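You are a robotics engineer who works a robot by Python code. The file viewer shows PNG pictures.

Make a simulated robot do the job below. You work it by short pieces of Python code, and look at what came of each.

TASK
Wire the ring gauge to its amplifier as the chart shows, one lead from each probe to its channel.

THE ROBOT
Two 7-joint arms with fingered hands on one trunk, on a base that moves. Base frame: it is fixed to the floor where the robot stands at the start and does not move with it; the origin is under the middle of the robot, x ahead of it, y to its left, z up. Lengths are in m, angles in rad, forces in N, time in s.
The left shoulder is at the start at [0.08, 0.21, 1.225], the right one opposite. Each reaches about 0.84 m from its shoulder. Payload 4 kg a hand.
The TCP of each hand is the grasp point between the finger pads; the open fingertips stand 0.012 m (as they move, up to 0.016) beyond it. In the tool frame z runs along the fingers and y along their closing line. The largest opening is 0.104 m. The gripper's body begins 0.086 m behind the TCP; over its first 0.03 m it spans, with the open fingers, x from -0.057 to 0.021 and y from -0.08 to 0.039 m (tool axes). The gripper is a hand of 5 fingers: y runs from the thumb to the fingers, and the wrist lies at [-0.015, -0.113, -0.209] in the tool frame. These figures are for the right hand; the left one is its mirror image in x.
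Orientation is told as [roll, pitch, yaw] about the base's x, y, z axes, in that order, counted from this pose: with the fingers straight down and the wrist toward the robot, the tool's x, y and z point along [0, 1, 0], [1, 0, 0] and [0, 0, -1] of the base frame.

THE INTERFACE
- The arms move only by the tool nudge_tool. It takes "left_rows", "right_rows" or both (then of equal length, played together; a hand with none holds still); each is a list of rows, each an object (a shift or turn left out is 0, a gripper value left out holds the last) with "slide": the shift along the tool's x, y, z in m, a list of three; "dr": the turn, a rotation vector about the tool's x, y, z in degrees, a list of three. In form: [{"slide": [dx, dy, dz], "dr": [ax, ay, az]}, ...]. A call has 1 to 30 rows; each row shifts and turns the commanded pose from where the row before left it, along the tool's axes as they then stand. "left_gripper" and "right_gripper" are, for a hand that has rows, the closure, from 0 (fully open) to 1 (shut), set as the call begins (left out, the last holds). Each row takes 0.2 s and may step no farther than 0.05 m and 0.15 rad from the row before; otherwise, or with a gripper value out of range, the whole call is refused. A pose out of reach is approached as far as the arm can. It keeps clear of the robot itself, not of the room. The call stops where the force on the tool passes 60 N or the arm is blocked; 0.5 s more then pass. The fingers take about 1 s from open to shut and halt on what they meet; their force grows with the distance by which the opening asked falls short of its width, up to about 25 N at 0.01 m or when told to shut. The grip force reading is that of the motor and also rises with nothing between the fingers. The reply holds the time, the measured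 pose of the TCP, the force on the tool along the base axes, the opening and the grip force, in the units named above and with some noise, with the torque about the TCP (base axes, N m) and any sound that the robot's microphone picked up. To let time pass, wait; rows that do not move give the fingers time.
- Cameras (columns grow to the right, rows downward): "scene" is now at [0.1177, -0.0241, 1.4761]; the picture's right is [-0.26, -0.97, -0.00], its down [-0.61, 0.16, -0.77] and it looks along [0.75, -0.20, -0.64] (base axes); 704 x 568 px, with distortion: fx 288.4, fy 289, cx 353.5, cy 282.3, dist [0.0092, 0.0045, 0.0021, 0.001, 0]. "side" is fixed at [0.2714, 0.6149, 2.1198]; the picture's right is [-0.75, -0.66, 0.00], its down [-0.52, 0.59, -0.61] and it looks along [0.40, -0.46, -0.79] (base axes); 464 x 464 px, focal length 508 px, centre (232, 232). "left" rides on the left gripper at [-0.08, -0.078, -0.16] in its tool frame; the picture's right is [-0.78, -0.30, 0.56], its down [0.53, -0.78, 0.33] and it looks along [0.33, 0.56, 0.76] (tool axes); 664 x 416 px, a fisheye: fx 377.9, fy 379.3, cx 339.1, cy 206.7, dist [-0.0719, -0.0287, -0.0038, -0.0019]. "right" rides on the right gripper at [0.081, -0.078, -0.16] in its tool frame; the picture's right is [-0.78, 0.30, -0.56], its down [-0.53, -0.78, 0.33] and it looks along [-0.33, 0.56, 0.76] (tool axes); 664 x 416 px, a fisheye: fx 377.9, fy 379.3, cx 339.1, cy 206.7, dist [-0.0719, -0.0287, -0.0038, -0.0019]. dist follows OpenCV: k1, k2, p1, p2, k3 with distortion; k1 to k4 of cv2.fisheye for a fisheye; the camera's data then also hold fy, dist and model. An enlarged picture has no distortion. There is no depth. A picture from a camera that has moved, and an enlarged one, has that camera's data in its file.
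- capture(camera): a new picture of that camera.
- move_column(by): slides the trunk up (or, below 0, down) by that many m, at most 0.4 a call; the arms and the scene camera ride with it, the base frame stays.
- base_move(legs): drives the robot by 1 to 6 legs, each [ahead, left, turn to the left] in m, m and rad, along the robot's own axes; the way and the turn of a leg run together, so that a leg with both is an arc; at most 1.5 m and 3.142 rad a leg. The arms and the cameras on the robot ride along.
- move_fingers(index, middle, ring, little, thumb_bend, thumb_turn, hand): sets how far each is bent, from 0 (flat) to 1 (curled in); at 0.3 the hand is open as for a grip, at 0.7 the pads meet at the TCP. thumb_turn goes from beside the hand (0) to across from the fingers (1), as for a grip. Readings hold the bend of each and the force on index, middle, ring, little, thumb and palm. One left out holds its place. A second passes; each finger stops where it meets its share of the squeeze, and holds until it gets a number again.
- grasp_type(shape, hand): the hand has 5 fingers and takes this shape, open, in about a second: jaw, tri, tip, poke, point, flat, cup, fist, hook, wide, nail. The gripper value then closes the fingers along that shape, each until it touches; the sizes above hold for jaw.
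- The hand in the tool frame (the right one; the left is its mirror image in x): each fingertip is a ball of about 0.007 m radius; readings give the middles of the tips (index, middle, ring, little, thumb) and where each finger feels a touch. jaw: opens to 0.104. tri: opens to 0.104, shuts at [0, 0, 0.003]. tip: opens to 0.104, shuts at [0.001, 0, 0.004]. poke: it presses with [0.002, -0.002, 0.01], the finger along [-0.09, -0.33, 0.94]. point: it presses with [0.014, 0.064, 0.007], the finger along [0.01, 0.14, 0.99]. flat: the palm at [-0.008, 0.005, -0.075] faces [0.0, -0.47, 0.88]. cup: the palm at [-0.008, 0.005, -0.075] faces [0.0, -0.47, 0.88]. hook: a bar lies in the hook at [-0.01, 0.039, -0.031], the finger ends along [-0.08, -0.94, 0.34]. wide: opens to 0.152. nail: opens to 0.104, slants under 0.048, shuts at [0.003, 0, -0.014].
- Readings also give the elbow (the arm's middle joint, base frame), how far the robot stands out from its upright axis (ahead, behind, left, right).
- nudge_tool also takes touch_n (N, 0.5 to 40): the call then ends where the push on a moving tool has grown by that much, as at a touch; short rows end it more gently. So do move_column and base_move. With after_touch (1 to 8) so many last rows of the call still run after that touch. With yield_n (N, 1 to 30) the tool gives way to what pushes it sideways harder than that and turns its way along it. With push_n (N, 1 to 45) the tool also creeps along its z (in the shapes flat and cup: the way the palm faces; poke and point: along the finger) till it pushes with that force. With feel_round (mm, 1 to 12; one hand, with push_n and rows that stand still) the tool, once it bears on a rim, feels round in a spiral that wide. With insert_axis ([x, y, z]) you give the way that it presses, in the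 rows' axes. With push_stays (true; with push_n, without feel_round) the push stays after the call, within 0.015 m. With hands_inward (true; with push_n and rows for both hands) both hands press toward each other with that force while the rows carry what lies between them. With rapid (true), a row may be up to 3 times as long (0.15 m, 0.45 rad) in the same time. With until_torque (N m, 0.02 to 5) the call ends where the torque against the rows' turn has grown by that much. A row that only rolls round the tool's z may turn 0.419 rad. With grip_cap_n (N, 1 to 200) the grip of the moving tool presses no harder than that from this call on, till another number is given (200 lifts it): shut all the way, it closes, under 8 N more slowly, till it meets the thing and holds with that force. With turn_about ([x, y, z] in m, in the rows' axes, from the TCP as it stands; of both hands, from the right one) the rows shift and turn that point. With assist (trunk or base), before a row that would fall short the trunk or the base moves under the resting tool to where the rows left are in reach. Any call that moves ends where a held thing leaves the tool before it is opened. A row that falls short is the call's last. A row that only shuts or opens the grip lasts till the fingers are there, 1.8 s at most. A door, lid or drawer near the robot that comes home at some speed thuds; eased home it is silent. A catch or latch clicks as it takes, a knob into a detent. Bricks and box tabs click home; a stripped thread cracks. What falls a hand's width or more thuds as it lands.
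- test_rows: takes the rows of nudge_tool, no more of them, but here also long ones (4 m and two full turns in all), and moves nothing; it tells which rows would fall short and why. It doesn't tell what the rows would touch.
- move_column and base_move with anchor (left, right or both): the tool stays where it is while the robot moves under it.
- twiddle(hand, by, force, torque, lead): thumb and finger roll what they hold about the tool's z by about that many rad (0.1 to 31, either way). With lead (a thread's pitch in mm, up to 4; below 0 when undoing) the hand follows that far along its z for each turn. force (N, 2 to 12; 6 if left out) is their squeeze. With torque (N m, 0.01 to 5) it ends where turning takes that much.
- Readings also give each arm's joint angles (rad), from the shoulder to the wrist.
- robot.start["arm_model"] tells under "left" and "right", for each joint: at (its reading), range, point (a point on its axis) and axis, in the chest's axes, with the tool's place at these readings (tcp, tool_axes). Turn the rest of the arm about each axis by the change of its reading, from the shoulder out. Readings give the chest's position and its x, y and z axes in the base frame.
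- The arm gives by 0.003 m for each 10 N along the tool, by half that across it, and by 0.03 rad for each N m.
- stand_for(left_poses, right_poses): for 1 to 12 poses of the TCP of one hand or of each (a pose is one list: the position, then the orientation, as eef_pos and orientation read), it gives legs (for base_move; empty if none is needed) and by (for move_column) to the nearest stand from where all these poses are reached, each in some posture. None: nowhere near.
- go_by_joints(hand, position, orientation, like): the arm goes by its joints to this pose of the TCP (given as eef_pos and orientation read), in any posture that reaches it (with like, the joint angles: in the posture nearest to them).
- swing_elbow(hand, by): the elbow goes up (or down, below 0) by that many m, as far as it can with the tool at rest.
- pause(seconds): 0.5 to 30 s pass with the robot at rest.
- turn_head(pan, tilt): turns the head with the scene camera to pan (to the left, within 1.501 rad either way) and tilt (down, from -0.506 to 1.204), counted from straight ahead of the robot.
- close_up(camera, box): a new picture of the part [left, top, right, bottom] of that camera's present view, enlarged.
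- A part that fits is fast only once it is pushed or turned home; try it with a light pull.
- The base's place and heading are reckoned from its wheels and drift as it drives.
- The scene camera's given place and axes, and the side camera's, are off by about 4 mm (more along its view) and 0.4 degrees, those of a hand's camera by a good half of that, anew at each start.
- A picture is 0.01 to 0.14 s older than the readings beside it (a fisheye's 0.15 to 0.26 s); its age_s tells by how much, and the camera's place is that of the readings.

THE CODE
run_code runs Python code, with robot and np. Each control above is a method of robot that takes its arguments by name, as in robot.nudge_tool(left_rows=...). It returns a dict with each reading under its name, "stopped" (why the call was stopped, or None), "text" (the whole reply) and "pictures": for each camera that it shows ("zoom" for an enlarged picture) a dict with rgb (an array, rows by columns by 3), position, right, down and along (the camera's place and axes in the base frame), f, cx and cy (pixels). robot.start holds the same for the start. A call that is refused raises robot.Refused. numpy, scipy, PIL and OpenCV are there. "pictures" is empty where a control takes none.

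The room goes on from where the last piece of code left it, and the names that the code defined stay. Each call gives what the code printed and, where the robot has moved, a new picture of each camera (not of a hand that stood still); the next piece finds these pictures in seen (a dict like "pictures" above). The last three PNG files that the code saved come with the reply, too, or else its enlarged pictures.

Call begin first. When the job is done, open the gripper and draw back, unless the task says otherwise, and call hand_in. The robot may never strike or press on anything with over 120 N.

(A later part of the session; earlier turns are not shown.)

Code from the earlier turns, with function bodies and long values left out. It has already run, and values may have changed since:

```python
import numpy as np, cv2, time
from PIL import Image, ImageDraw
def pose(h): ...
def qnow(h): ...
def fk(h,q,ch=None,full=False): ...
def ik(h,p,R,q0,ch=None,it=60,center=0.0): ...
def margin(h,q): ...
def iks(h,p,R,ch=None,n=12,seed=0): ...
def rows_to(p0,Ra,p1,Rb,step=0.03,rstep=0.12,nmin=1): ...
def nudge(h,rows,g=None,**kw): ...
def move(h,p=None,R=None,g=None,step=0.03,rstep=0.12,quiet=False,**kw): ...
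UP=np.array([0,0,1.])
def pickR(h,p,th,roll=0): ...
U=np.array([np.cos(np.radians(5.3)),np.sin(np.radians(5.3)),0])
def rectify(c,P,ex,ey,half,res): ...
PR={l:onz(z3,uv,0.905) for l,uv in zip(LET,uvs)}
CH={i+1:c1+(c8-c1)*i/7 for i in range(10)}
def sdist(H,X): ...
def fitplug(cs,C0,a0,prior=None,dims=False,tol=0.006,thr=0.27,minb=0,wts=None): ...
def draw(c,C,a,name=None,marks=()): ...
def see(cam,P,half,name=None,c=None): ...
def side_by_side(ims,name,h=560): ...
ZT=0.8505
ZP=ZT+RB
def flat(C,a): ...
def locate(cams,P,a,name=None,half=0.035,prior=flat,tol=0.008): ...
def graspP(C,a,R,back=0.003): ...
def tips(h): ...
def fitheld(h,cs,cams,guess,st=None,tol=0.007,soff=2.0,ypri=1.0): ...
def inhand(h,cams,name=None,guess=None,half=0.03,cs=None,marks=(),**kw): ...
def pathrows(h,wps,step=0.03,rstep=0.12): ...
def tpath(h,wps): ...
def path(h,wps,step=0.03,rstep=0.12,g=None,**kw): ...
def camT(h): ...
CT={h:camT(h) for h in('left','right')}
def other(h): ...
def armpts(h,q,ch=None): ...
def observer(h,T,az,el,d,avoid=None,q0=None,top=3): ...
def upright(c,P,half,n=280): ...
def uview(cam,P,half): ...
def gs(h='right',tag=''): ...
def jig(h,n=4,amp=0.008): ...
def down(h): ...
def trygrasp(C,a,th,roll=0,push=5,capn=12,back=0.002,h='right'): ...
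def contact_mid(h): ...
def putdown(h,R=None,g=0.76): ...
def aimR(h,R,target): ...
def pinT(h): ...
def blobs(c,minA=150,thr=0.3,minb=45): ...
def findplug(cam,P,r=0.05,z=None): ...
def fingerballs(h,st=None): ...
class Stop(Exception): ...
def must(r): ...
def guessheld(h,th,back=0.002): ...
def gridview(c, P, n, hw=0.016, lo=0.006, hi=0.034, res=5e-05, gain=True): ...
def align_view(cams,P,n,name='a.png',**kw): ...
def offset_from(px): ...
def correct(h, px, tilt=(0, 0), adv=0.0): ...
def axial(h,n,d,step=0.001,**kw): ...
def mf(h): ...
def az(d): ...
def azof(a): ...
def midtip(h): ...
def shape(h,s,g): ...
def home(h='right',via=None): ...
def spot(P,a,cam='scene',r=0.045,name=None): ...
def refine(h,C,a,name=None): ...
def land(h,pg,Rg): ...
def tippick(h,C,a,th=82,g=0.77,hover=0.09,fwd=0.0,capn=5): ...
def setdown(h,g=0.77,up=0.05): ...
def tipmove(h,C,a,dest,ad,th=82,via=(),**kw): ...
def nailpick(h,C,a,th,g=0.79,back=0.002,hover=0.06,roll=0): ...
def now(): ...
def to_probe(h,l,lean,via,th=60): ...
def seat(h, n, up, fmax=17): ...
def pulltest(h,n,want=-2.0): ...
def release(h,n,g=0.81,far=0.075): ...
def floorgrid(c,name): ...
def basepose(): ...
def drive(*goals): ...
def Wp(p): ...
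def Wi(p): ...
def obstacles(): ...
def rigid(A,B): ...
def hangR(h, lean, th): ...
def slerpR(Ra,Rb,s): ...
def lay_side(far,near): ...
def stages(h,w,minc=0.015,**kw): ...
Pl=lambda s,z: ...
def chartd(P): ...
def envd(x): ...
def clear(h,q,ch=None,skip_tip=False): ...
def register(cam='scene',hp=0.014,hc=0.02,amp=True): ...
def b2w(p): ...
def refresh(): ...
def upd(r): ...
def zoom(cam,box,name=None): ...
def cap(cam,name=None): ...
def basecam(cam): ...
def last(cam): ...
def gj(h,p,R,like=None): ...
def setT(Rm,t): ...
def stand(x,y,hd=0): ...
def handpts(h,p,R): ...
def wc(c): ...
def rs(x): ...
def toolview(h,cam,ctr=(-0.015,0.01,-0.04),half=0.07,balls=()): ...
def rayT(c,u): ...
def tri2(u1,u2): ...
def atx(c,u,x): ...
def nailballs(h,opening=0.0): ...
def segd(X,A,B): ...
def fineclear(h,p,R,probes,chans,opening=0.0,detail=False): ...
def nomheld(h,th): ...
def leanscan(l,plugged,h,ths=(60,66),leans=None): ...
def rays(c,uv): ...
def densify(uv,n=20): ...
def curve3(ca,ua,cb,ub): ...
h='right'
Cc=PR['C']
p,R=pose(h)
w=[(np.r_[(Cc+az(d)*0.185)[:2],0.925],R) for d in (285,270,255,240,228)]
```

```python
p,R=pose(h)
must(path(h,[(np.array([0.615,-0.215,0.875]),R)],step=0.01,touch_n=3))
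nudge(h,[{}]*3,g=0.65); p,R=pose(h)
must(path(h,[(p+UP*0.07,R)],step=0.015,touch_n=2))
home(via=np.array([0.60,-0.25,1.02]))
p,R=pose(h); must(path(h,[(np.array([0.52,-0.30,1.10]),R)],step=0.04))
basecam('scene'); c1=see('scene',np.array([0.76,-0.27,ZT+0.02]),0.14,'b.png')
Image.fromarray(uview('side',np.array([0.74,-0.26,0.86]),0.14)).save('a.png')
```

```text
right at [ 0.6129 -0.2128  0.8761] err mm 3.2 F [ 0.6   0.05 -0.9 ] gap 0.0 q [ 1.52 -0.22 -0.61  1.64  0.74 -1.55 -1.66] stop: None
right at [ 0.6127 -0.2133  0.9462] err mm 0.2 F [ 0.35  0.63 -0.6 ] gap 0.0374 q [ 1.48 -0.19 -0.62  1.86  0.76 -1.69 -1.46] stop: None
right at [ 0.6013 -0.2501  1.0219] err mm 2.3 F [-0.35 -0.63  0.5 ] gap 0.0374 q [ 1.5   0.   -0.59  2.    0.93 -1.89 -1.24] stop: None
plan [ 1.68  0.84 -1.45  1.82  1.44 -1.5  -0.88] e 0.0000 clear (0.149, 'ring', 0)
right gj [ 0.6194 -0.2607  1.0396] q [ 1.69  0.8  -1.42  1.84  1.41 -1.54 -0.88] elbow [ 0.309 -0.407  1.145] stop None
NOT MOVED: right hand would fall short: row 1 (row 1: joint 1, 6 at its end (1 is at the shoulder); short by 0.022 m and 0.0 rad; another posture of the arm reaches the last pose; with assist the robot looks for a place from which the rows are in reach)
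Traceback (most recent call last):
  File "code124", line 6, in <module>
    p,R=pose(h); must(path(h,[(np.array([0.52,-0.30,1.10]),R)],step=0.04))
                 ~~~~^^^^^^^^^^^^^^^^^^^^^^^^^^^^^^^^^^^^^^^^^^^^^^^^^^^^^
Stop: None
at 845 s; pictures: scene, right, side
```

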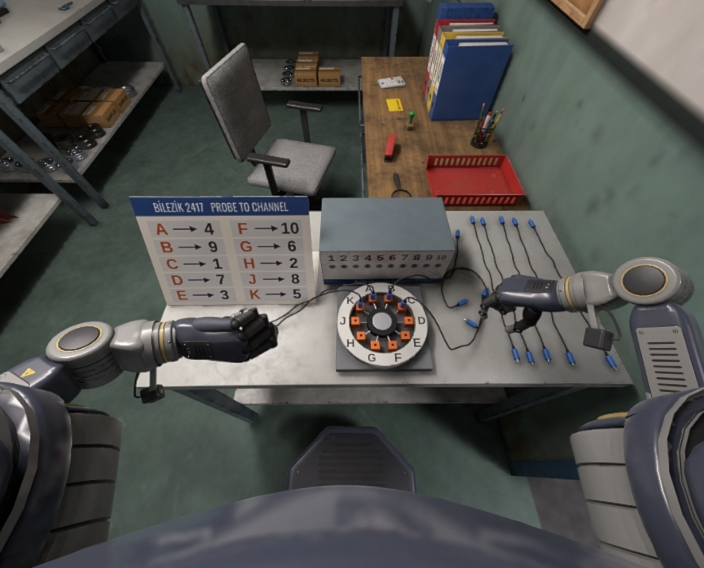

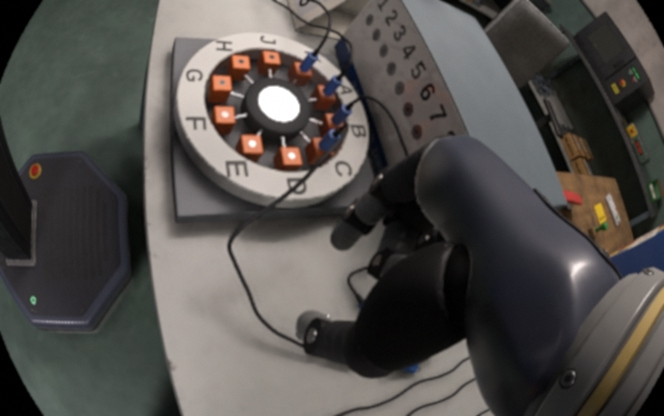

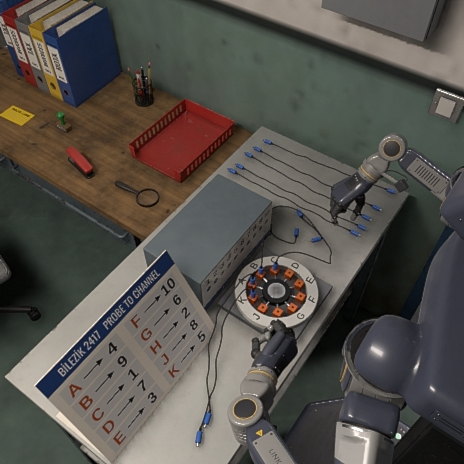

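```python
basecam('side')
Image.fromarray(cv2.resize(uview('side',np.array([0.76,-0.29,0.86]),0.10),None,fx=1.6,fy=1.6,interpolation=cv2.INTER_CUBIC)).save('a.png')
```

```text
at 845 s; pictures: a.png
```

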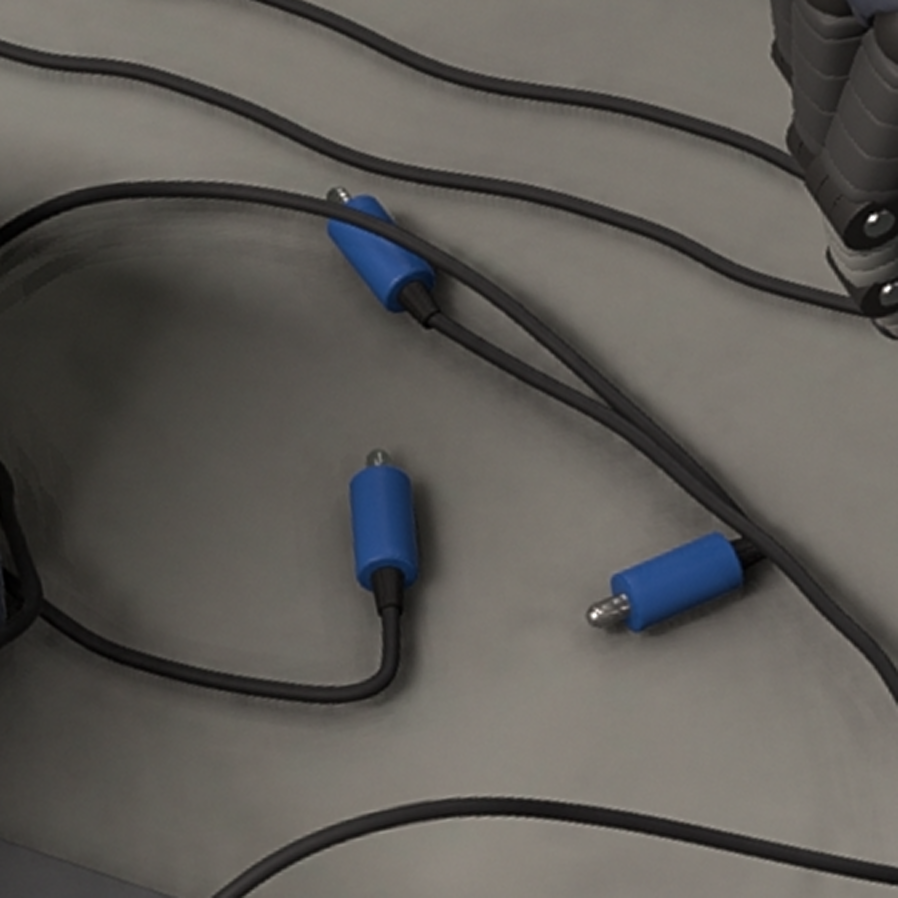

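```python
def gridtop(cam,P,half=0.08,z=None,res=0.0002):
    # top-down rectified view: up = +x, left = +y, ticks every cm
    P=np.array([P[0],P[1],ZP if z is None else z]); c=see(cam,P,half*1.3)
    im=rectify(c,P,np.array([0,-1.,0]),np.array([-1.,0,0]),half,res); f=im.astype(np.float32)/255
    im=np.ascontiguousarray((255*np.clip(f/max(0.3,np.percentile(f,99.5)),0,1)**0.75).astype(np.uint8)); H,W=im.shape[:2]
    st=0.02 if half<0.12 else 0.05
    for x in np.arange(np.ceil((P[0]-half)/st)*st,P[0]+half,st):
        v=int(round(H//2-(x-P[0])/res)); cv2.putText(im,'%.2f'%x,(2,v+4),0,0.42,(255,0,0),1)
        for y in np.arange(np.ceil((P[1]-half)/st)*st,P[1]+half,st):
            u=int(round(W//2-(y-P[1])/res)); cv2.drawMarker(im,(u,v),(255,0,0),cv2.MARKER_CROSS,5,1)
    for y in np.arange(np.ceil((P[1]-half)/st)*st,P[1]+half,st):
        u=int(round(W//2-(y-P[1])/res)); cv2.putText(im,'%.2f'%y,(u-18,H-4),0,0.42,(255,0,0),1)
    return im
Image.fromarray(gridtop('side',(0.78,-0.29),0.11,res=0.00025)).save('a.png')
```

```text
at 845 s; pictures: a.png
```

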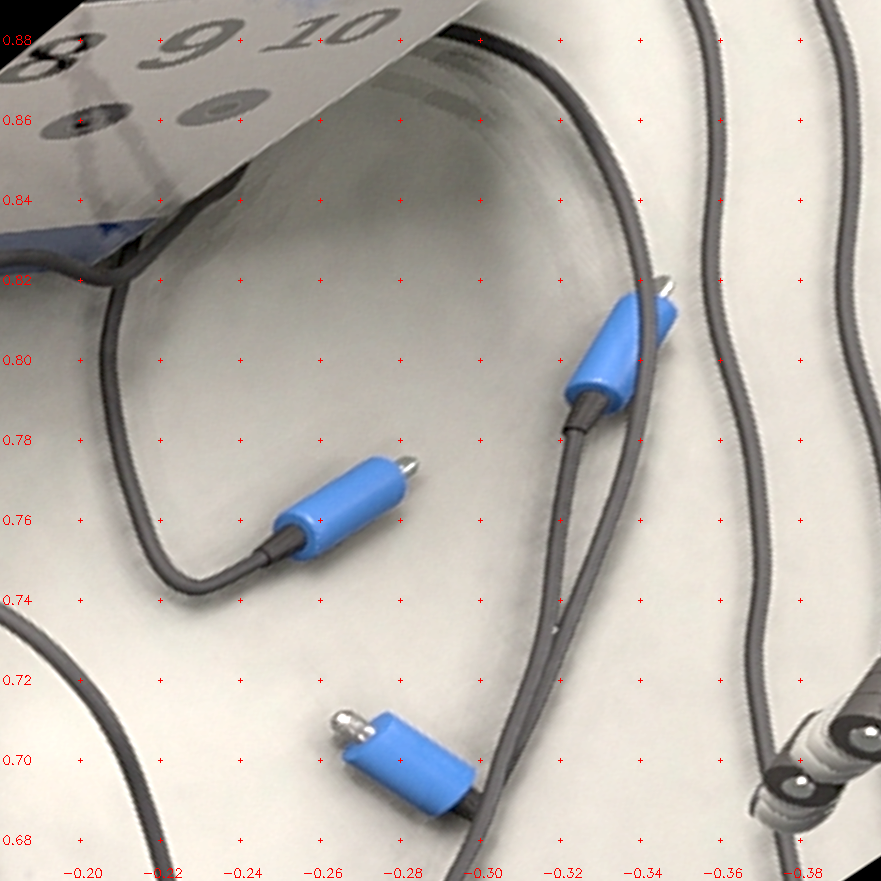

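```python
shape(h,'tip',1.0); Rg=pickR(h,az(90),88); m=midtip(h)
p1=np.array([0.85,-0.305,ZT+0.009])-Rg@m; p2=np.array([0.848,-0.372,ZT+0.0105])-Rg@m
stages(h,[(p1+UP*0.10,Rg),(p1+UP*0.02,Rg)],step=0.035,rstep=0.14)
must(move(h,p1,Rg,step=0.005,touch_n=3))
r=path(h,[(p2,Rg)],step=0.008,touch_n=3)
p,R=pose(h); must(path(h,[(p+np.array([0,0.006,0.004]),R),(p+np.array([0,0.01,0.08]),R)],step=0.02))
Image.fromarray(gridtop('right',(0.79,-0.31),0.09,res=0.00025)).save('a.png')
```

```text
right at [ 0.8546 -0.305   0.9633] err mm 2.4 F [-0.3  -0.02  0.4 ] gap 0.0 q [ 1.03  0.81 -1.19  1.25  0.69 -0.97  0.15] stop: None
   clear (0.084, 'amp', 0)
right at [ 0.8519 -0.3057  0.8831] err mm 0.4 F [-0.28 -0.22  0.4 ] gap 0.0 q [ 1.    0.72 -1.22  1.06  0.67 -0.74  0.08] stop: None
   clear (0.043, 'amp', 4)
right at [ 0.8513 -0.3047  0.8641] err mm 1.5 deg 0.2 F [-0.66  0.75  0.7 ] stop: None
right at [ 0.8509 -0.3716  0.8645] err mm 1.2 F [0.02 1.   0.4 ] gap 0.0 q [ 1.02  0.78 -1.2   0.86  0.91 -0.66 -0.2 ] stop: None
right at [ 0.8509 -0.3636  0.9462] err mm 2.6 F [-0.21  0.08 -0.6 ] gap 0.0 q [ 1.11  0.84 -1.2   1.13  0.82 -0.88 -0.03] stop: None
at 856 s; pictures: scene, right, side, a.png
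```

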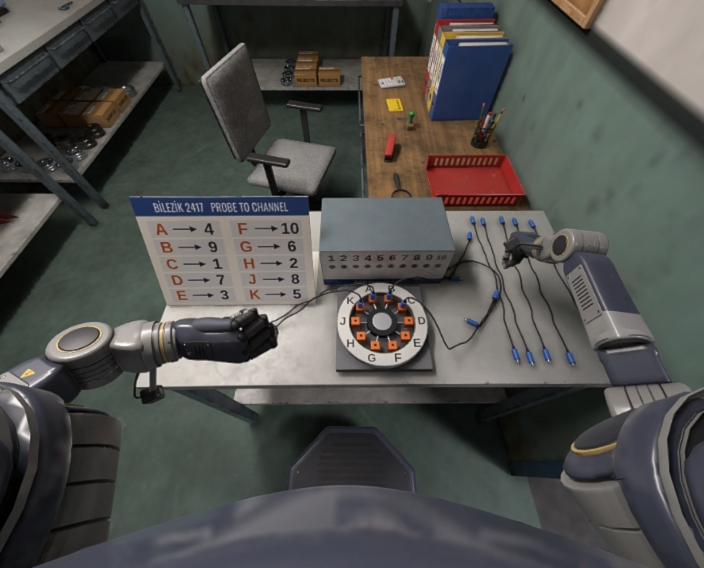

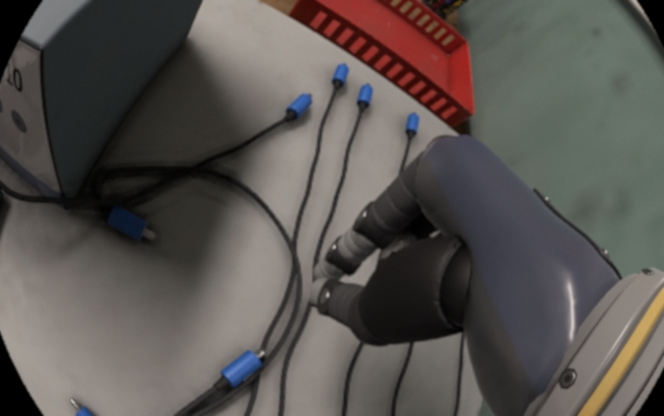

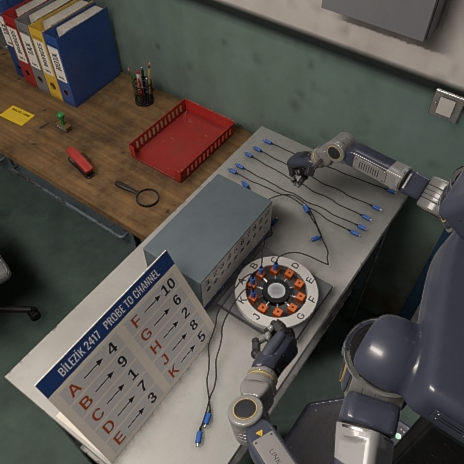

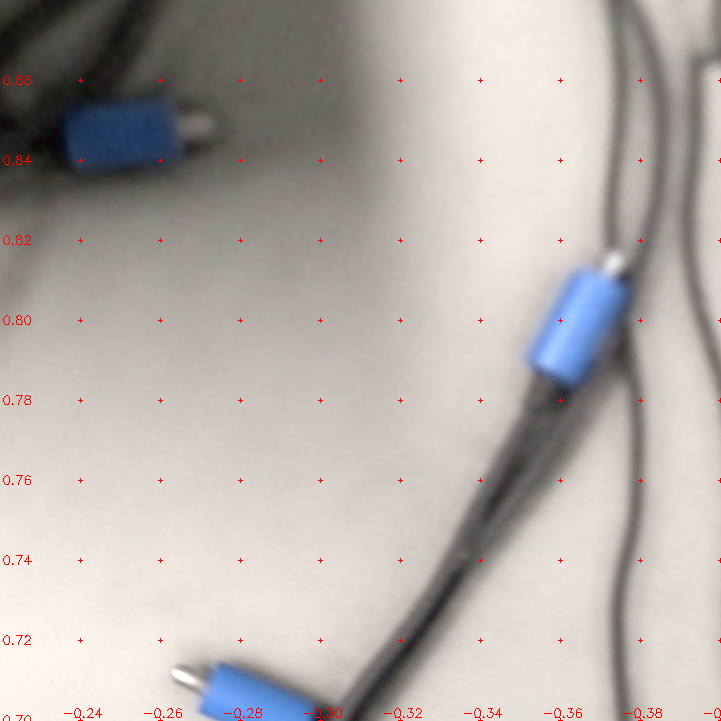

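```python
basecam('side');basecam('scene');basecam('right')
side_by_side([uview('side',np.array([0.79,-0.36,ZP]),0.05),uview('right',np.array([0.79,-0.36,ZP]),0.05)],'a.png')
side_by_side([uview('scene',np.array([0.86,-0.25,ZP]),0.07),uview('right',np.array([0.86,-0.25,ZP]),0.07)],'b.png')
```

```text
at 856 s; pictures: a.png, b.png
```

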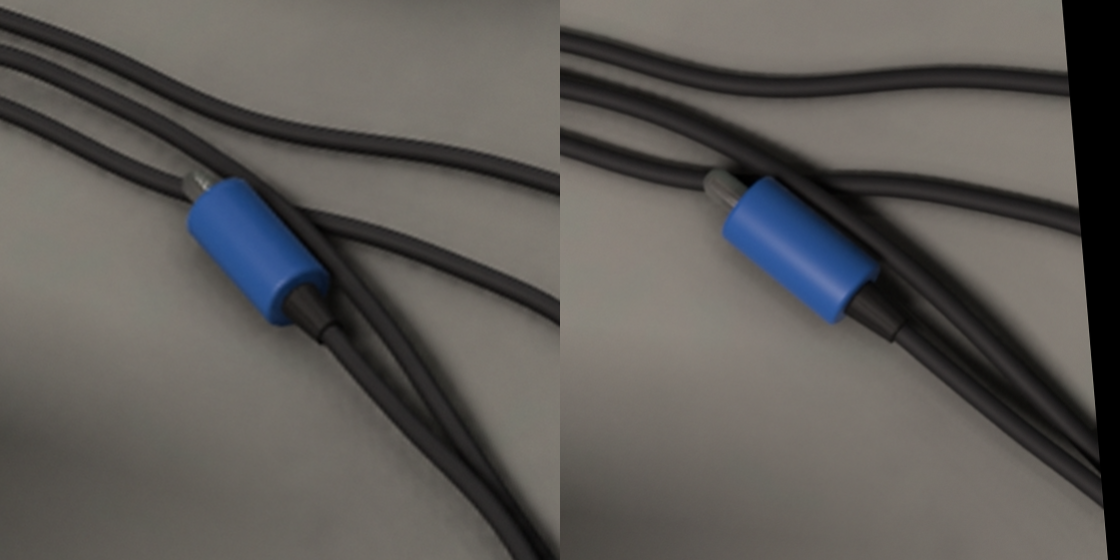

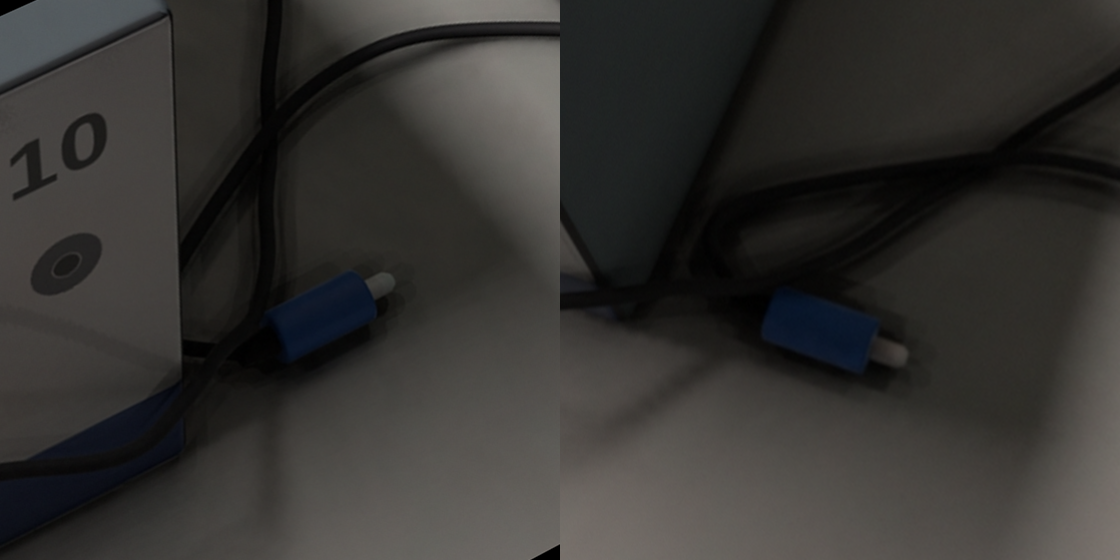

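```python
h='right'
def follow(h,q,wps,n=12):
    p0,R0=fk(h,q); worst=(9,); mm=9
    for p1,R1 in wps:
        for t in np.linspace(0,1,n+1)[1:]:
            q,e=ik(h,p0+(p1-p0)*t,slerpR(R0,R1,t),q,center=0.2,it=25)
            if e>0.002: return None,e,0
            mm=min(mm,margin(h,q)); 
        p0,R0=p1,R1
    return q,round(mm,2),clear(h,q,skip_tip=True)
th=62; Ct,at=nomheld(h,th); pt=Ct+at*0.0223
for roll in (40,55):
    Ra=pickR(h,U,th,roll); pa=CH[1]-Ra@pt
    print('ch1 roll',roll,[(np.round(q,2),round(margin(h,q),2)) for q in iks(h,pa,Ra,n=10)[:4]])
    print(fineclear(h,pa+U*0.0093,Ra,list('ABCK'),[],0.008,detail=True), 'cam',pa+Ra@CT[h]['position'])
for d in (5,40,90,160):
    Rg=pickR(h,az(d),th); pg=np.array([0.75,-0.27,ZP])-Rg@Ct
    for q in iks(h,pg,Rg,n=10)[:4]:
        r=follow(h,q,[(pg+UP*0.15,Rg),(pa-U*0.05+UP*0.06,Ra),(pa,Ra)])
        print(d,np.round(q,2),round(margin(h,q),2),clear(h,q,skip_tip=True)[:2],'->',None if r[0] is None else np.round(r[0],2),r[1:])
```

```text
ch1 roll 40 [(array([-0.86,  0.55,  0.42,  1.17, -0.39, -1.33,  2.34]), 0.66), (array([-1.24,  1.19,  1.85,  1.17,  1.85,  0.8 , -1.33]), 0.62), (array([ 0.03,  1.2 , -1.86,  1.17, -2.24,  1.08,  0.14]), 0.62), (array([-1.26,  0.87,  1.37,  1.17,  2.24,  1.08, -1.15]), 0.61)]
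[(0.0069, 'amp', 0), (0.0226, 'chart', 4), (0.0332, 'K', 2), (0.0409, 'ring', 0)] cam [0.7748 0.061  1.1219]
ch1 roll 55 [(array([-0.79,  0.45,  0.43,  1.26, -0.09, -1.23,  2.28]), 0.73), (array([-1.23,  1.06,  1.76,  1.26, -0.74, -0.94,  1.58]), 0.64), (array([-1.19,  1.18,  1.92,  1.26,  2.3 ,  0.85, -1.67]), 0.57), (array([-0.35,  0.43, -0.23,  1.26,  0.1 , -1.23,  2.47]), 0.53)]
[(0.0069, 'amp', 0), (0.0227, 'K', 5), (0.0309, 'chart', 4), (0.0334, 'ring', 0)] cam [0.7794 0.0169 1.1038]
5 [-0.38  0.07  0.4   1.33 -0.79 -1.04  2.  ] 0.97 (0.006, 'table') -> [-1.03  0.53  0.83  1.26 -0.23 -1.21  2.13] (0.36, (0.025, 'ring', 2))
5 [ 0.35  0.06 -0.39  1.33 -0.75 -1.07  2.04] 0.94 (0.006, 'table') -> [-0.76  0.44  0.38  1.26 -0.07 -1.23  2.29] (0.31, (0.025, 'ring', 2))
5 [ 0.76  0.09 -0.84  1.33 -0.71 -1.09  2.07] 0.91 (0.006, 'table') -> [-0.65  0.43  0.21  1.26 -0.02 -1.23  2.34] (0.29, (0.025, 'ring', 2))
5 [-0.75  1.07  2.33  1.33  0.58  0.02 -0.95] 0.23 (0.006, 'table') -> [-1.24  1.01  1.7   1.26 -0.7  -0.98  1.63] (0.03, (0.025, 'ring', 2))
40 [ 0.54 -0.04 -0.22  1.42 -0.11 -0.6   0.86] 1.11 (0.006, 'table') -> [-0.63  0.43  0.19  1.26 -0.02 -1.23  2.35] (0.44, (0.025, 'ring', 2))
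40 [-0.1  -0.05  0.39  1.42 -0.11 -0.6   0.91] 1.1 (0.006, 'table') -> [-0.9   0.48  0.61  1.26 -0.15 -1.22  2.21] (0.47, (0.025, 'ring', 2))
40 [-0.44 -0.06  0.7   1.42 -0.12 -0.6   0.94] 1.09 (0.006, 'table') -> [-1.    0.52  0.79  1.26 -0.21 -1.21  2.15] (0.48, (0.025, 'ring', 2))
40 [ 0.91 -0.05 -0.57  1.42 -0.1  -0.6   0.82] 0.95 (0.006, 'table') -> [-0.56  0.42  0.08  1.26  0.01 -1.23  2.38] (0.39, (0.025, 'ring', 2))
90 [ 0.57  0.26  0.09  1.11  0.77 -1.11 -0.67] 0.89 (0.006, 'table') -> [-0.63  0.43  0.19  1.26 -0.02 -1.23  2.35] (0.43, (0.025, 'ring', 2))
90 [ 0.31  0.28  0.45  1.11  0.68 -1.16 -0.73] 0.85 (0.006, 'table') -> [-0.76  0.45  0.39  1.26 -0.08 -1.23  2.29] (0.49, (0.025, 'ring', 2))
90 [ 1.11  0.31 -0.69  1.11  0.97 -0.99 -0.56] 0.76 (0.006, 'table') -> [-0.51  0.42  0.01  1.26  0.03 -1.23  2.4 ] (0.35, (0.025, 'ring', 2))
90 [ 1.22  1.1  -2.27  1.11 -0.26  0.23  2.11] 0.29 (0.006, 'table') -> [-0.39  0.43 -0.16  1.26  0.08 -1.23  2.45] (0.18, (0.025, 'ring', 2))
at 856 s; pictures: none, as the robot has not moved
```

```python
C,a=spot(np.array([0.798,-0.365,ZP]),az(335),cam='side',r=0.035)
C2,a2=spot(np.array([0.798,-0.365,ZP]),az(335),cam='right',r=0.035)
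for sgn in(1,-1):
    Rg=pickR(h,a*sgn,84); pg=C-Rg@np.array([0.001,0,0.004]); p,R=pose(h)
    print(sgn,tpath(h,[(p+np.array([-0.05,0,0.03]),slerpR(R,Rg,0.5)),(pg+UP*0.09,Rg),(pg,Rg)]),follow(h,qnow(h),[(pg+UP*0.09,Rg),(pg,Rg)]),fineclear(h,pg,Rg,list('ABCK'),[],0.02,detail=True))
```

```text
spot [ 0.7966 -0.364   0.8575] az 332 [(173, 0.83)] others []
spot [ 0.7982 -0.3641  0.8575] az 332 [(169, 0.88)] others []
1 every row is in reach (array([ 0.1854,  0.7478,  0.0065,  0.5637, -0.6355, -1.51  ,  2.0916]), 0.17, (0.013, 'amp', 8)) [(0.0183, 'table', 0), (0.0223, 'amp', 5), (0.1773, 'ring', 5), (0.1785, 'C', 5)]
-1 every row is in reach (None, 0.002787575251807384, 0) [(0.0183, 'table', 0), (0.1028, 'amp', 0), (0.2059, 'ring', 0), (0.2391, 'C', 0)]
at 856 s; pictures: scene, side, 1059_zoom.png, 1061_zoom.png
```

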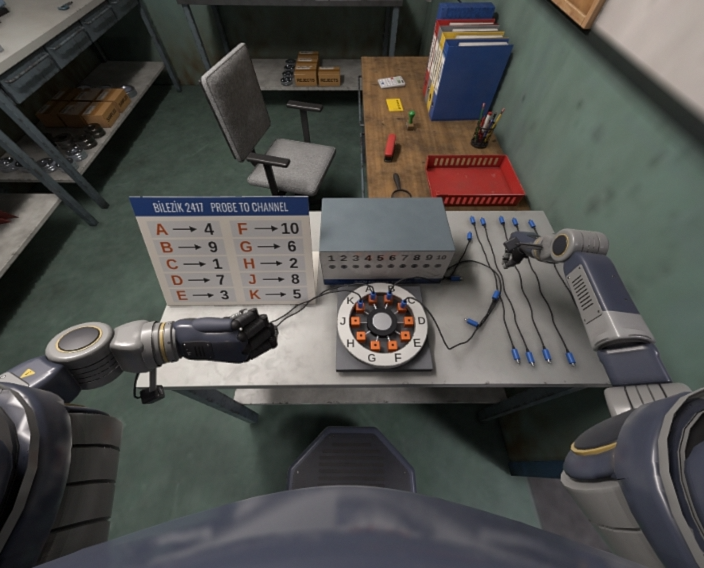

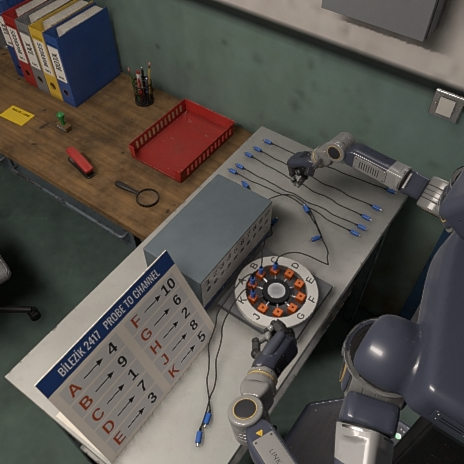

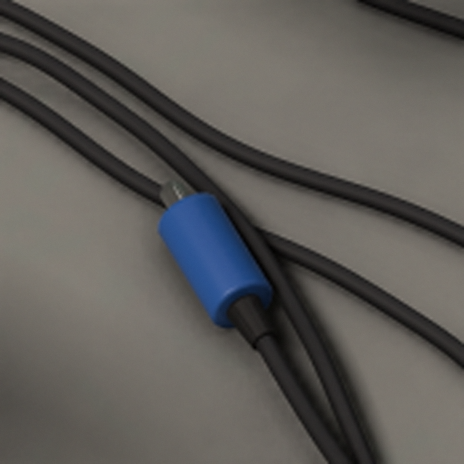

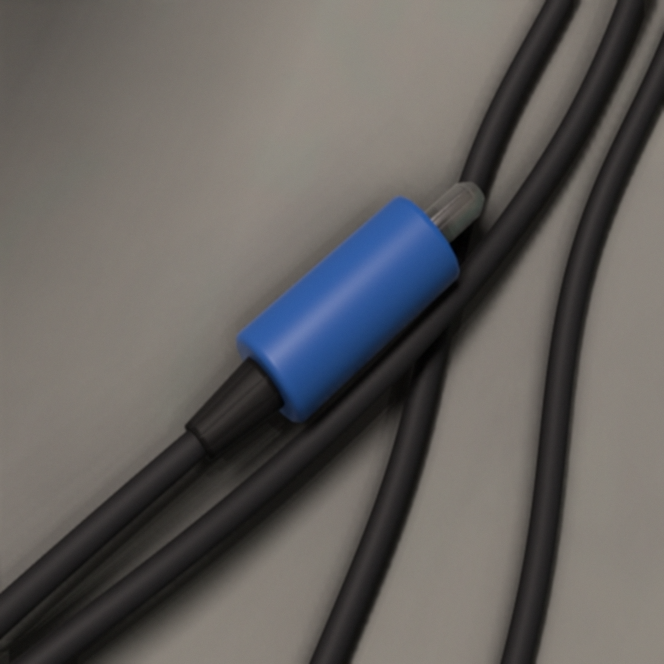

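```python
C=(C+C2)/2
Rg=pickR(h,a,70); m=np.array([0.001,-0.001,0.004]); pg=C+UP*0.009-Rg@m; pe=pg+az(95)*0.035; Re=pickR(h,az(350),70)
print(follow(h,qnow(h),[(pg+UP*0.09,Rg),(pg,Rg)]),fineclear(h,pg,Rg,list('ABCK'),[],0.02,detail=True))
print(follow(h,qnow(h),[(pg+UP*0.09,Rg),(pg,Rg),(pe,Re)]),fineclear(h,pe,Re,list('ABCK'),[],0.02,detail=True))
nudge(h,[{}]*2,g=0.94); gs(h)
p,R=pose(h)
stages(h,[(p+np.array([-0.06,0,0.03]),slerpR(R,Rg,0.5)),(pg+UP*0.08,Rg),(pg+UP*0.012,Rg)],step=0.03,rstep=0.14)
Image.fromarray(uview(h,C,0.04)).save('a.png'); gs(h)
```

```text
(array([ 0.06  ,  0.5552,  0.1758,  0.8482, -0.8253, -1.4097,  2.1929]), 0.26, (0.018, 'amp', 8)) [(0.0272, 'table', 0), (0.0288, 'amp', 5), (0.143, 'C', 5), (0.1467, 'ring', 5)]
(array([-0.1944,  0.4054,  0.465 ,  1.0883, -0.8842, -1.2318,  1.8934]), 0.26, (0.035, 'amp', 4)) [(0.0272, 'table', 0), (0.0379, 'amp', 5), (0.1203, 'C', 5), (0.129, 'ring', 5)]
 gap 0.0065 f [0.0, 0.0, 0.0, 0.1, 0.1, 0.0] tips [0.0008 0.0102 0.0035] [ 0.     -0.0118  0.003 ] touch None 
right at [ 0.7904 -0.3615  0.9745] err mm 2.4 F [-0.34  0.47 -0.3 ] gap 0.0065 q [ 1.11  0.47 -1.09  1.56 -0.18 -1.3   1.21] stop: None
   clear (0.12, 'amp', 4)
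right at [ 0.7962 -0.3634  0.9506] err mm 1.5 F [-0.3  -0.02 -1.  ] gap 0.0065 q [ 0.58  0.65 -0.78  1.12 -0.26 -1.77  2.27] stop: None
   clear (0.09, 'amp', 8)
right at [ 0.7936 -0.3649  0.8807] err mm 2.0 F [ 0.45 -0.67 -0.1 ] gap 0.0065 q [ 0.53  0.61 -0.77  0.93 -0.29 -1.59  2.38] stop: None
   clear (0.031, 'amp', 8)
 gap 0.0065 f [0.0, 0.1, 0.1, 0.0, 0.0, 0.1] tips [0.0008 0.0102 0.0035] [ 0.     -0.0118  0.003 ] touch None
at 863 s; pictures: scene, right, side, a.png
```

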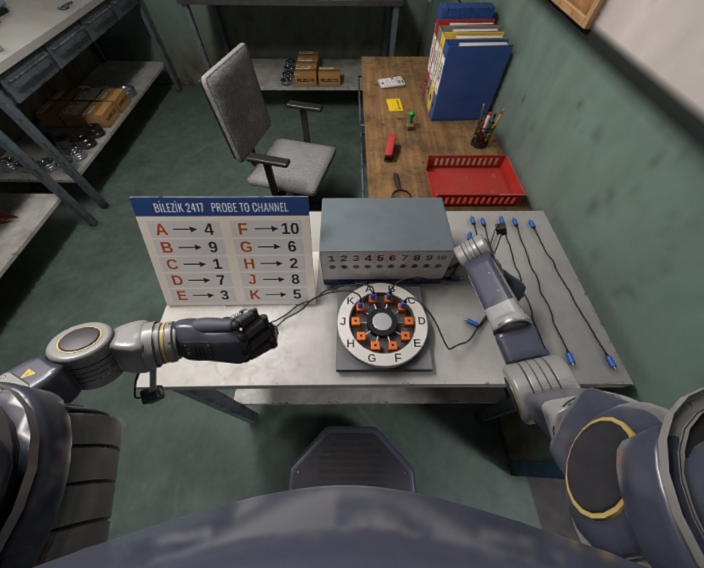

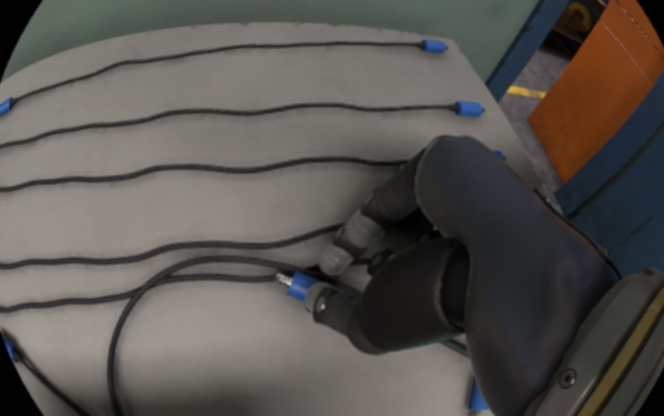

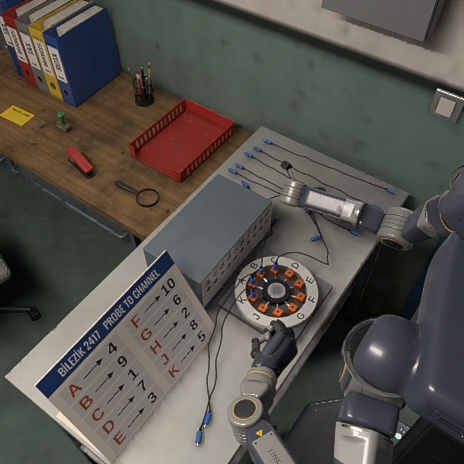

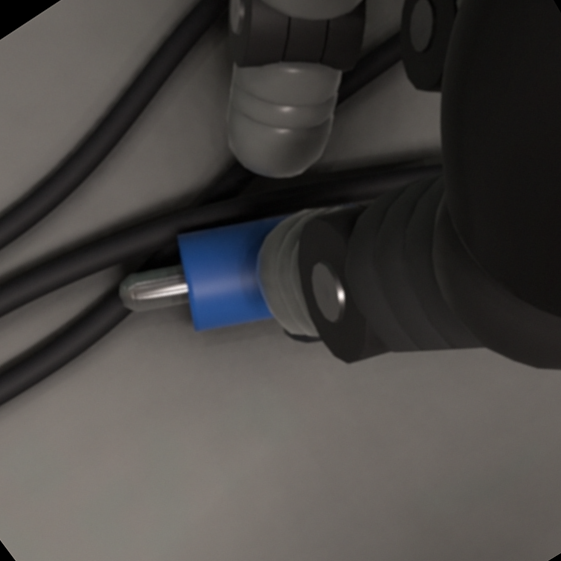

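```python
p,R=pose(h); r=nudge(h,rows_to(p,R,pg-UP*0.003,R,0.002),touch_n=1.5); gs(h); print(tips(h))
p,R=pose(h); pe=p+az(100)*0.04
r=path(h,[(pe,Re)],step=0.006,rstep=0.05,touch_n=4); gs(h)
nudge(h,[{}]*2,g=0.77); p,R=pose(h); move(h,p+UP*0.03,quiet=True)
Image.fromarray(gridtop('right',(0.79,-0.33),0.06)).save('a.png')
```

```text
gap 0.0062 f [0.0, 0.0, 0.0, 0.1, 1.4, 0.0] tips [0.0008 0.0102 0.0035] [ 0.     -0.0118  0.003 ] touch [None, None, None, None, [-0.0024, -0.0065, 0.0087]] stopped in row 7 (right hand): the force on the tool changed by as much as was asked; the commanded pose now lies on the row's line, as far along as the tool got
(array([ 0.7919, -0.3743,  0.8659]), array([ 0.8014, -0.3544,  0.8661]))
right at [ 0.7882 -0.3245  0.8682] err mm 0.9 F [-1.26 -0.5   1.5 ] gap 0.0062 q [ 0.65  0.46 -0.9   1.12 -0.37 -1.45  2.19] stop: None
 gap 0.0062 f [0.8, 0.0, 0.0, 0.1, 0.1, 0.1] tips [0.0008 0.0102 0.0035] [ 0.     -0.0118  0.003 ] touch [[0.0004, 0.0058, 0.0081], None, None, None, None]
at 870 s; pictures: scene, right, side, a.png
```

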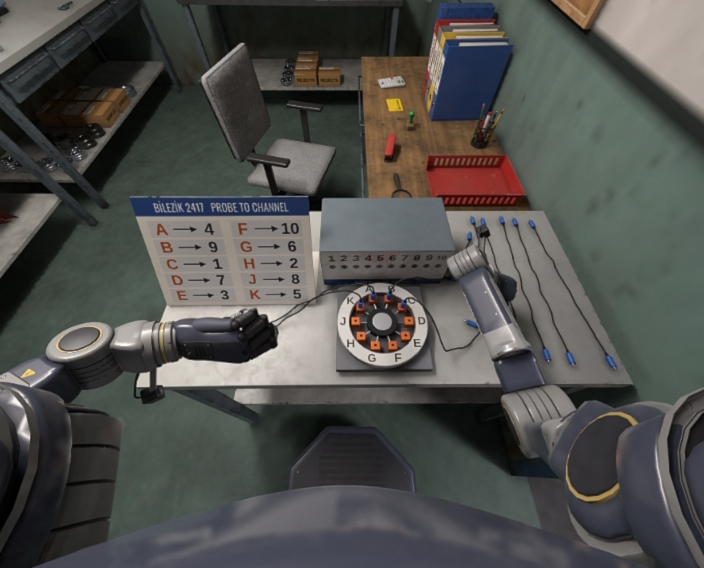

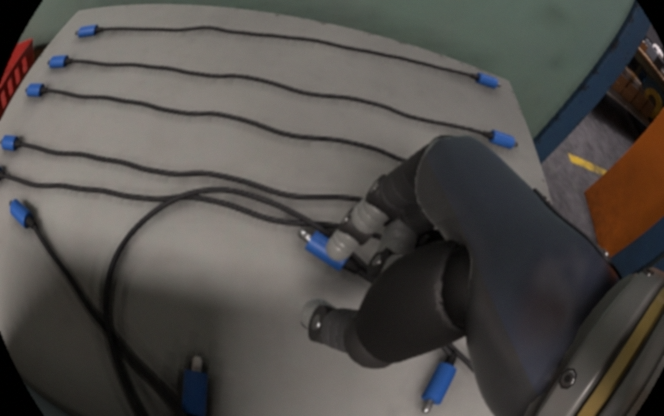

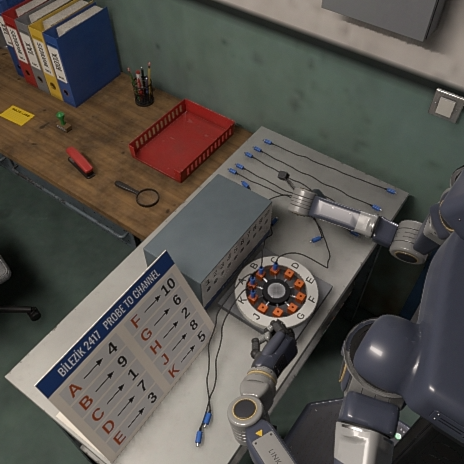

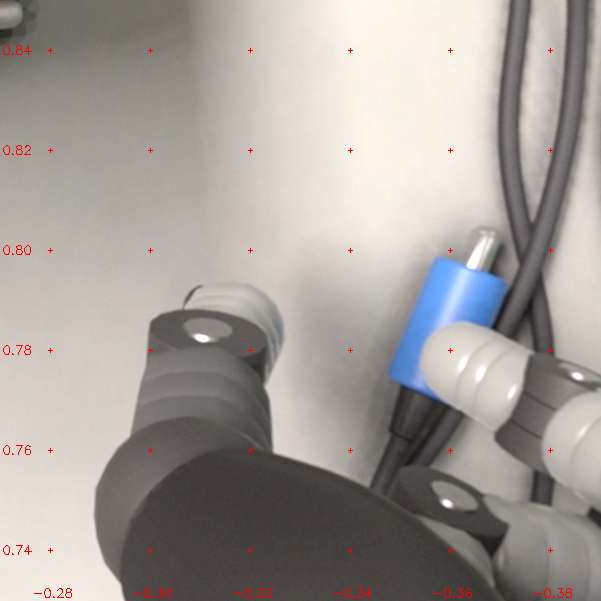

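```python
C=np.array([0.785,-0.3595,ZP]); a=az(338)
Rg=pickR(h,a,72); pg=C-Rg@midtip(h)
must(path(h,[(pg+UP*0.03,Rg),(pg+UP*0.014,Rg)],step=0.02,rstep=0.14))
C,a=refine(h,C,a); Rg=pickR(h,a,72); left=np.cross(UP,a); pg=C-a*0.002+left*0.003-Rg@midtip(h)
z=land(h,pg,Rg)
nudge(h,[{}]*5,g=1.0,grip_cap_n=5,push_n=3,insert_axis=down(h)); gs(h,'shut')
p,R=pose(h); move(h,p+UP*0.015,step=0.005,quiet=True); gs(h)
Image.fromarray(uview(h,C+UP*0.008,0.04)).save('a.png')
```

```text
right at [ 0.7841 -0.3595  0.8739] err mm 0.9 F [ 0.13 -0.39 -0.2 ] gap 0.0225 q [ 0.6   0.56 -0.83  1.   -0.29 -1.55  2.29] stop: None
refine [ 0.7841 -0.3578  0.8575] az 337 [(196, 0.6)] shift mm 1.9
landed tips z 0.8598 0.8605 [0.0, 0.0, 0.0, 0.0, 0.8, 0.1] touch
shut gap 0.0063 f [5.4, 0.0, 0.0, 0.0, 8.9, 0.0] tips [0.0007 0.0093 0.0049] [ 0.     -0.0139  0.0028] touch [[0.0013, 0.0054, 0.0051], None, None, None, [-0.0011, -0.011, 0.0075]] 
 gap 0.0054 f [4.6, 0.0, 0.0, 0.1, 4.5, 0.0] tips [0.0007 0.0093 0.0049] [ 0.     -0.0139  0.0028] touch [[0.0017, 0.0047, 0.0064], None, None, None, [-0.0001, -0.0092, 0.0051]]
at 876 s; pictures: scene, right, side, a.png
```

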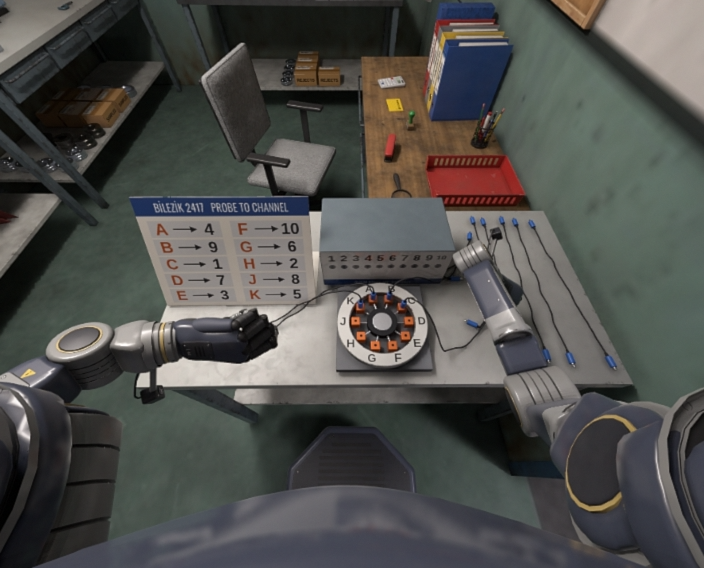

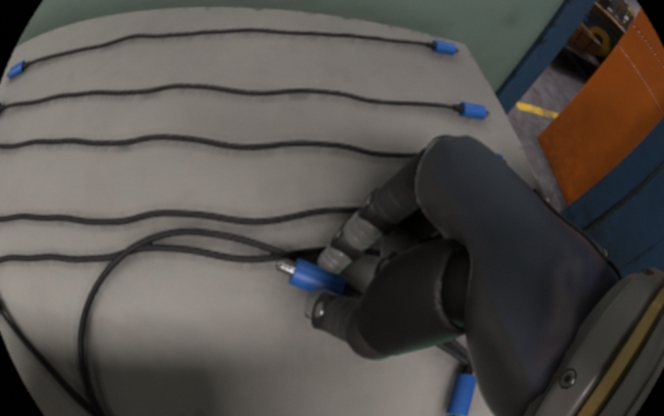

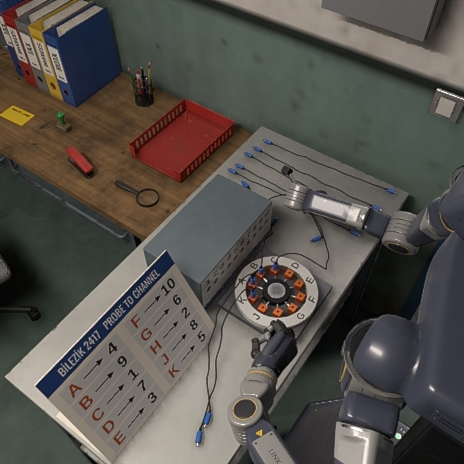

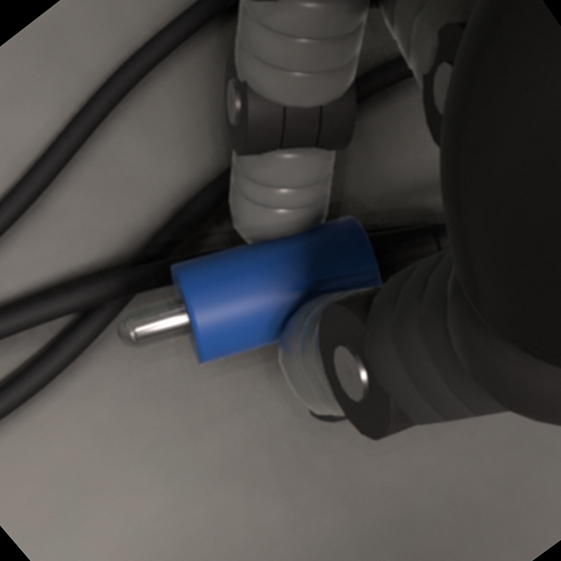

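```python
p,R=pose(h); Rd=pickR(h,az(45),72)
must(path(h,[(np.array([0.772,-0.26,p[2]+0.004]),Rd)],step=0.02,rstep=0.14)); gs(h)
P=setdown(h,up=0.04); pause_=nudge(h,[{}]*3)
basecam('side'); Image.fromarray(gridtop('right',P,0.09,res=0.00025)).save('a.png')
C,a=spot(P,az(45),cam='right',r=0.04)
```

```text
right at [ 0.7719 -0.2605  0.8813] err mm 0.8 F [-0.12  0.29 -0.6 ] gap 0.0037 q [ 1.17  0.13 -1.05  1.5  -0.18 -0.9   0.96] stop: None
 gap 0.0037 f [4.6, 0.0, 0.0, 0.0, 4.5, 0.0] tips [0.0007 0.0093 0.0049] [-0.0002 -0.0137  0.0042] touch [[0.0014, 0.0052, 0.0059], None, None, None, [0.0001, -0.0089, 0.0044]] 
Traceback (most recent call last):
  File "code134", line 5, in <module>
    C,a=spot(P,az(45),cam='right',r=0.04)
        ~~~~^^^^^^^^^^^^^^^^^^^^^^^^^^^^^
IndexError: list index out of range
at 884 s; pictures: scene, right, side, a.png
```

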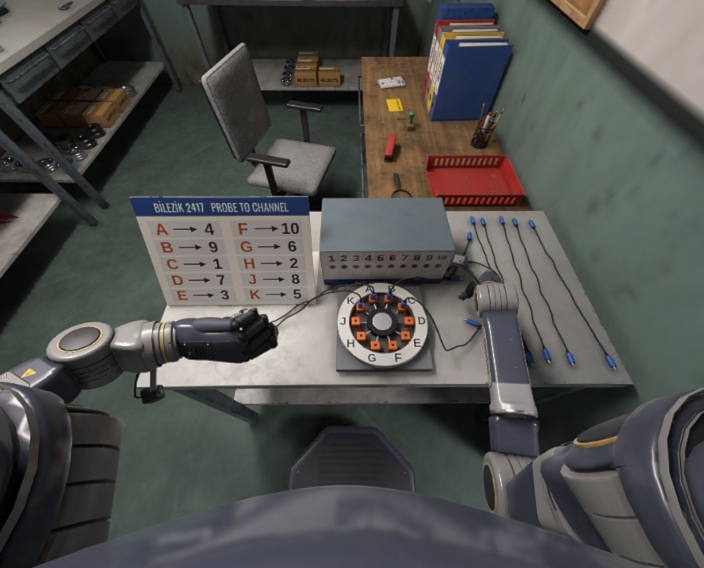

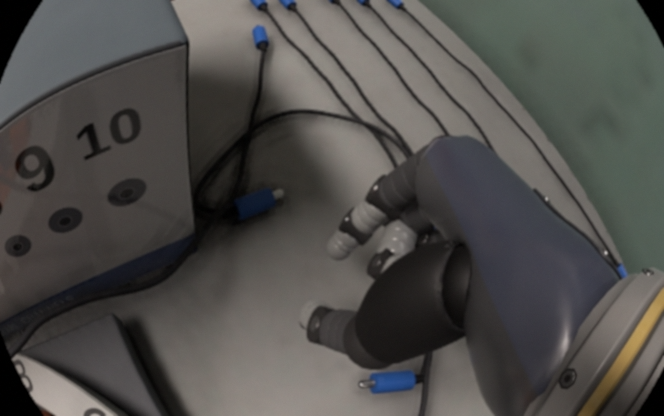

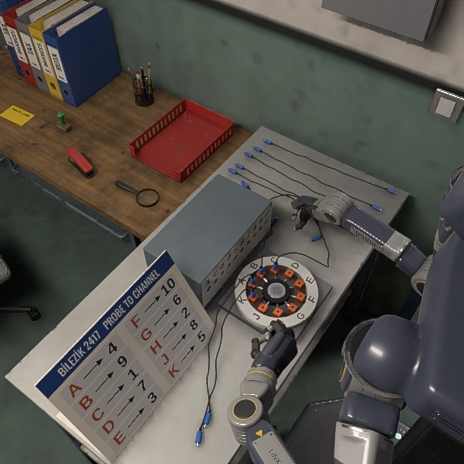

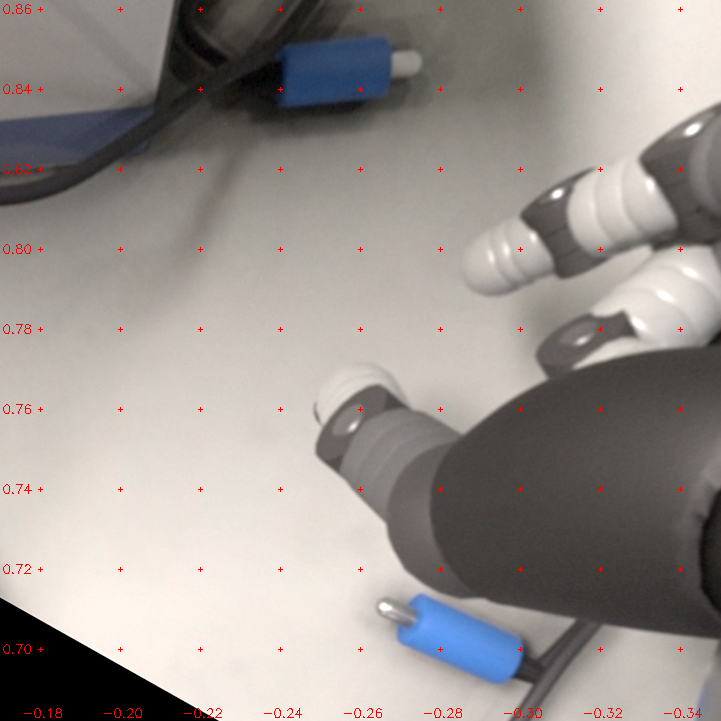

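```python
p,R=pose(h); must(path(h,[(p+np.array([-0.03,0.0,0.14]),R)],step=0.03))
basecam('side'); Image.fromarray(gridtop('side',(0.74,-0.29),0.14,res=0.0003)).save('a.png')
```

```text
right at [ 0.742  -0.2612  1.0439] err mm 1.1 F [ 0.74 -0.44  0.4 ] gap 0.0232 q [ 1.16  0.29 -1.05  1.98 -0.03 -1.46  0.93] stop: None
at 885 s; pictures: scene, right, side, a.png
```

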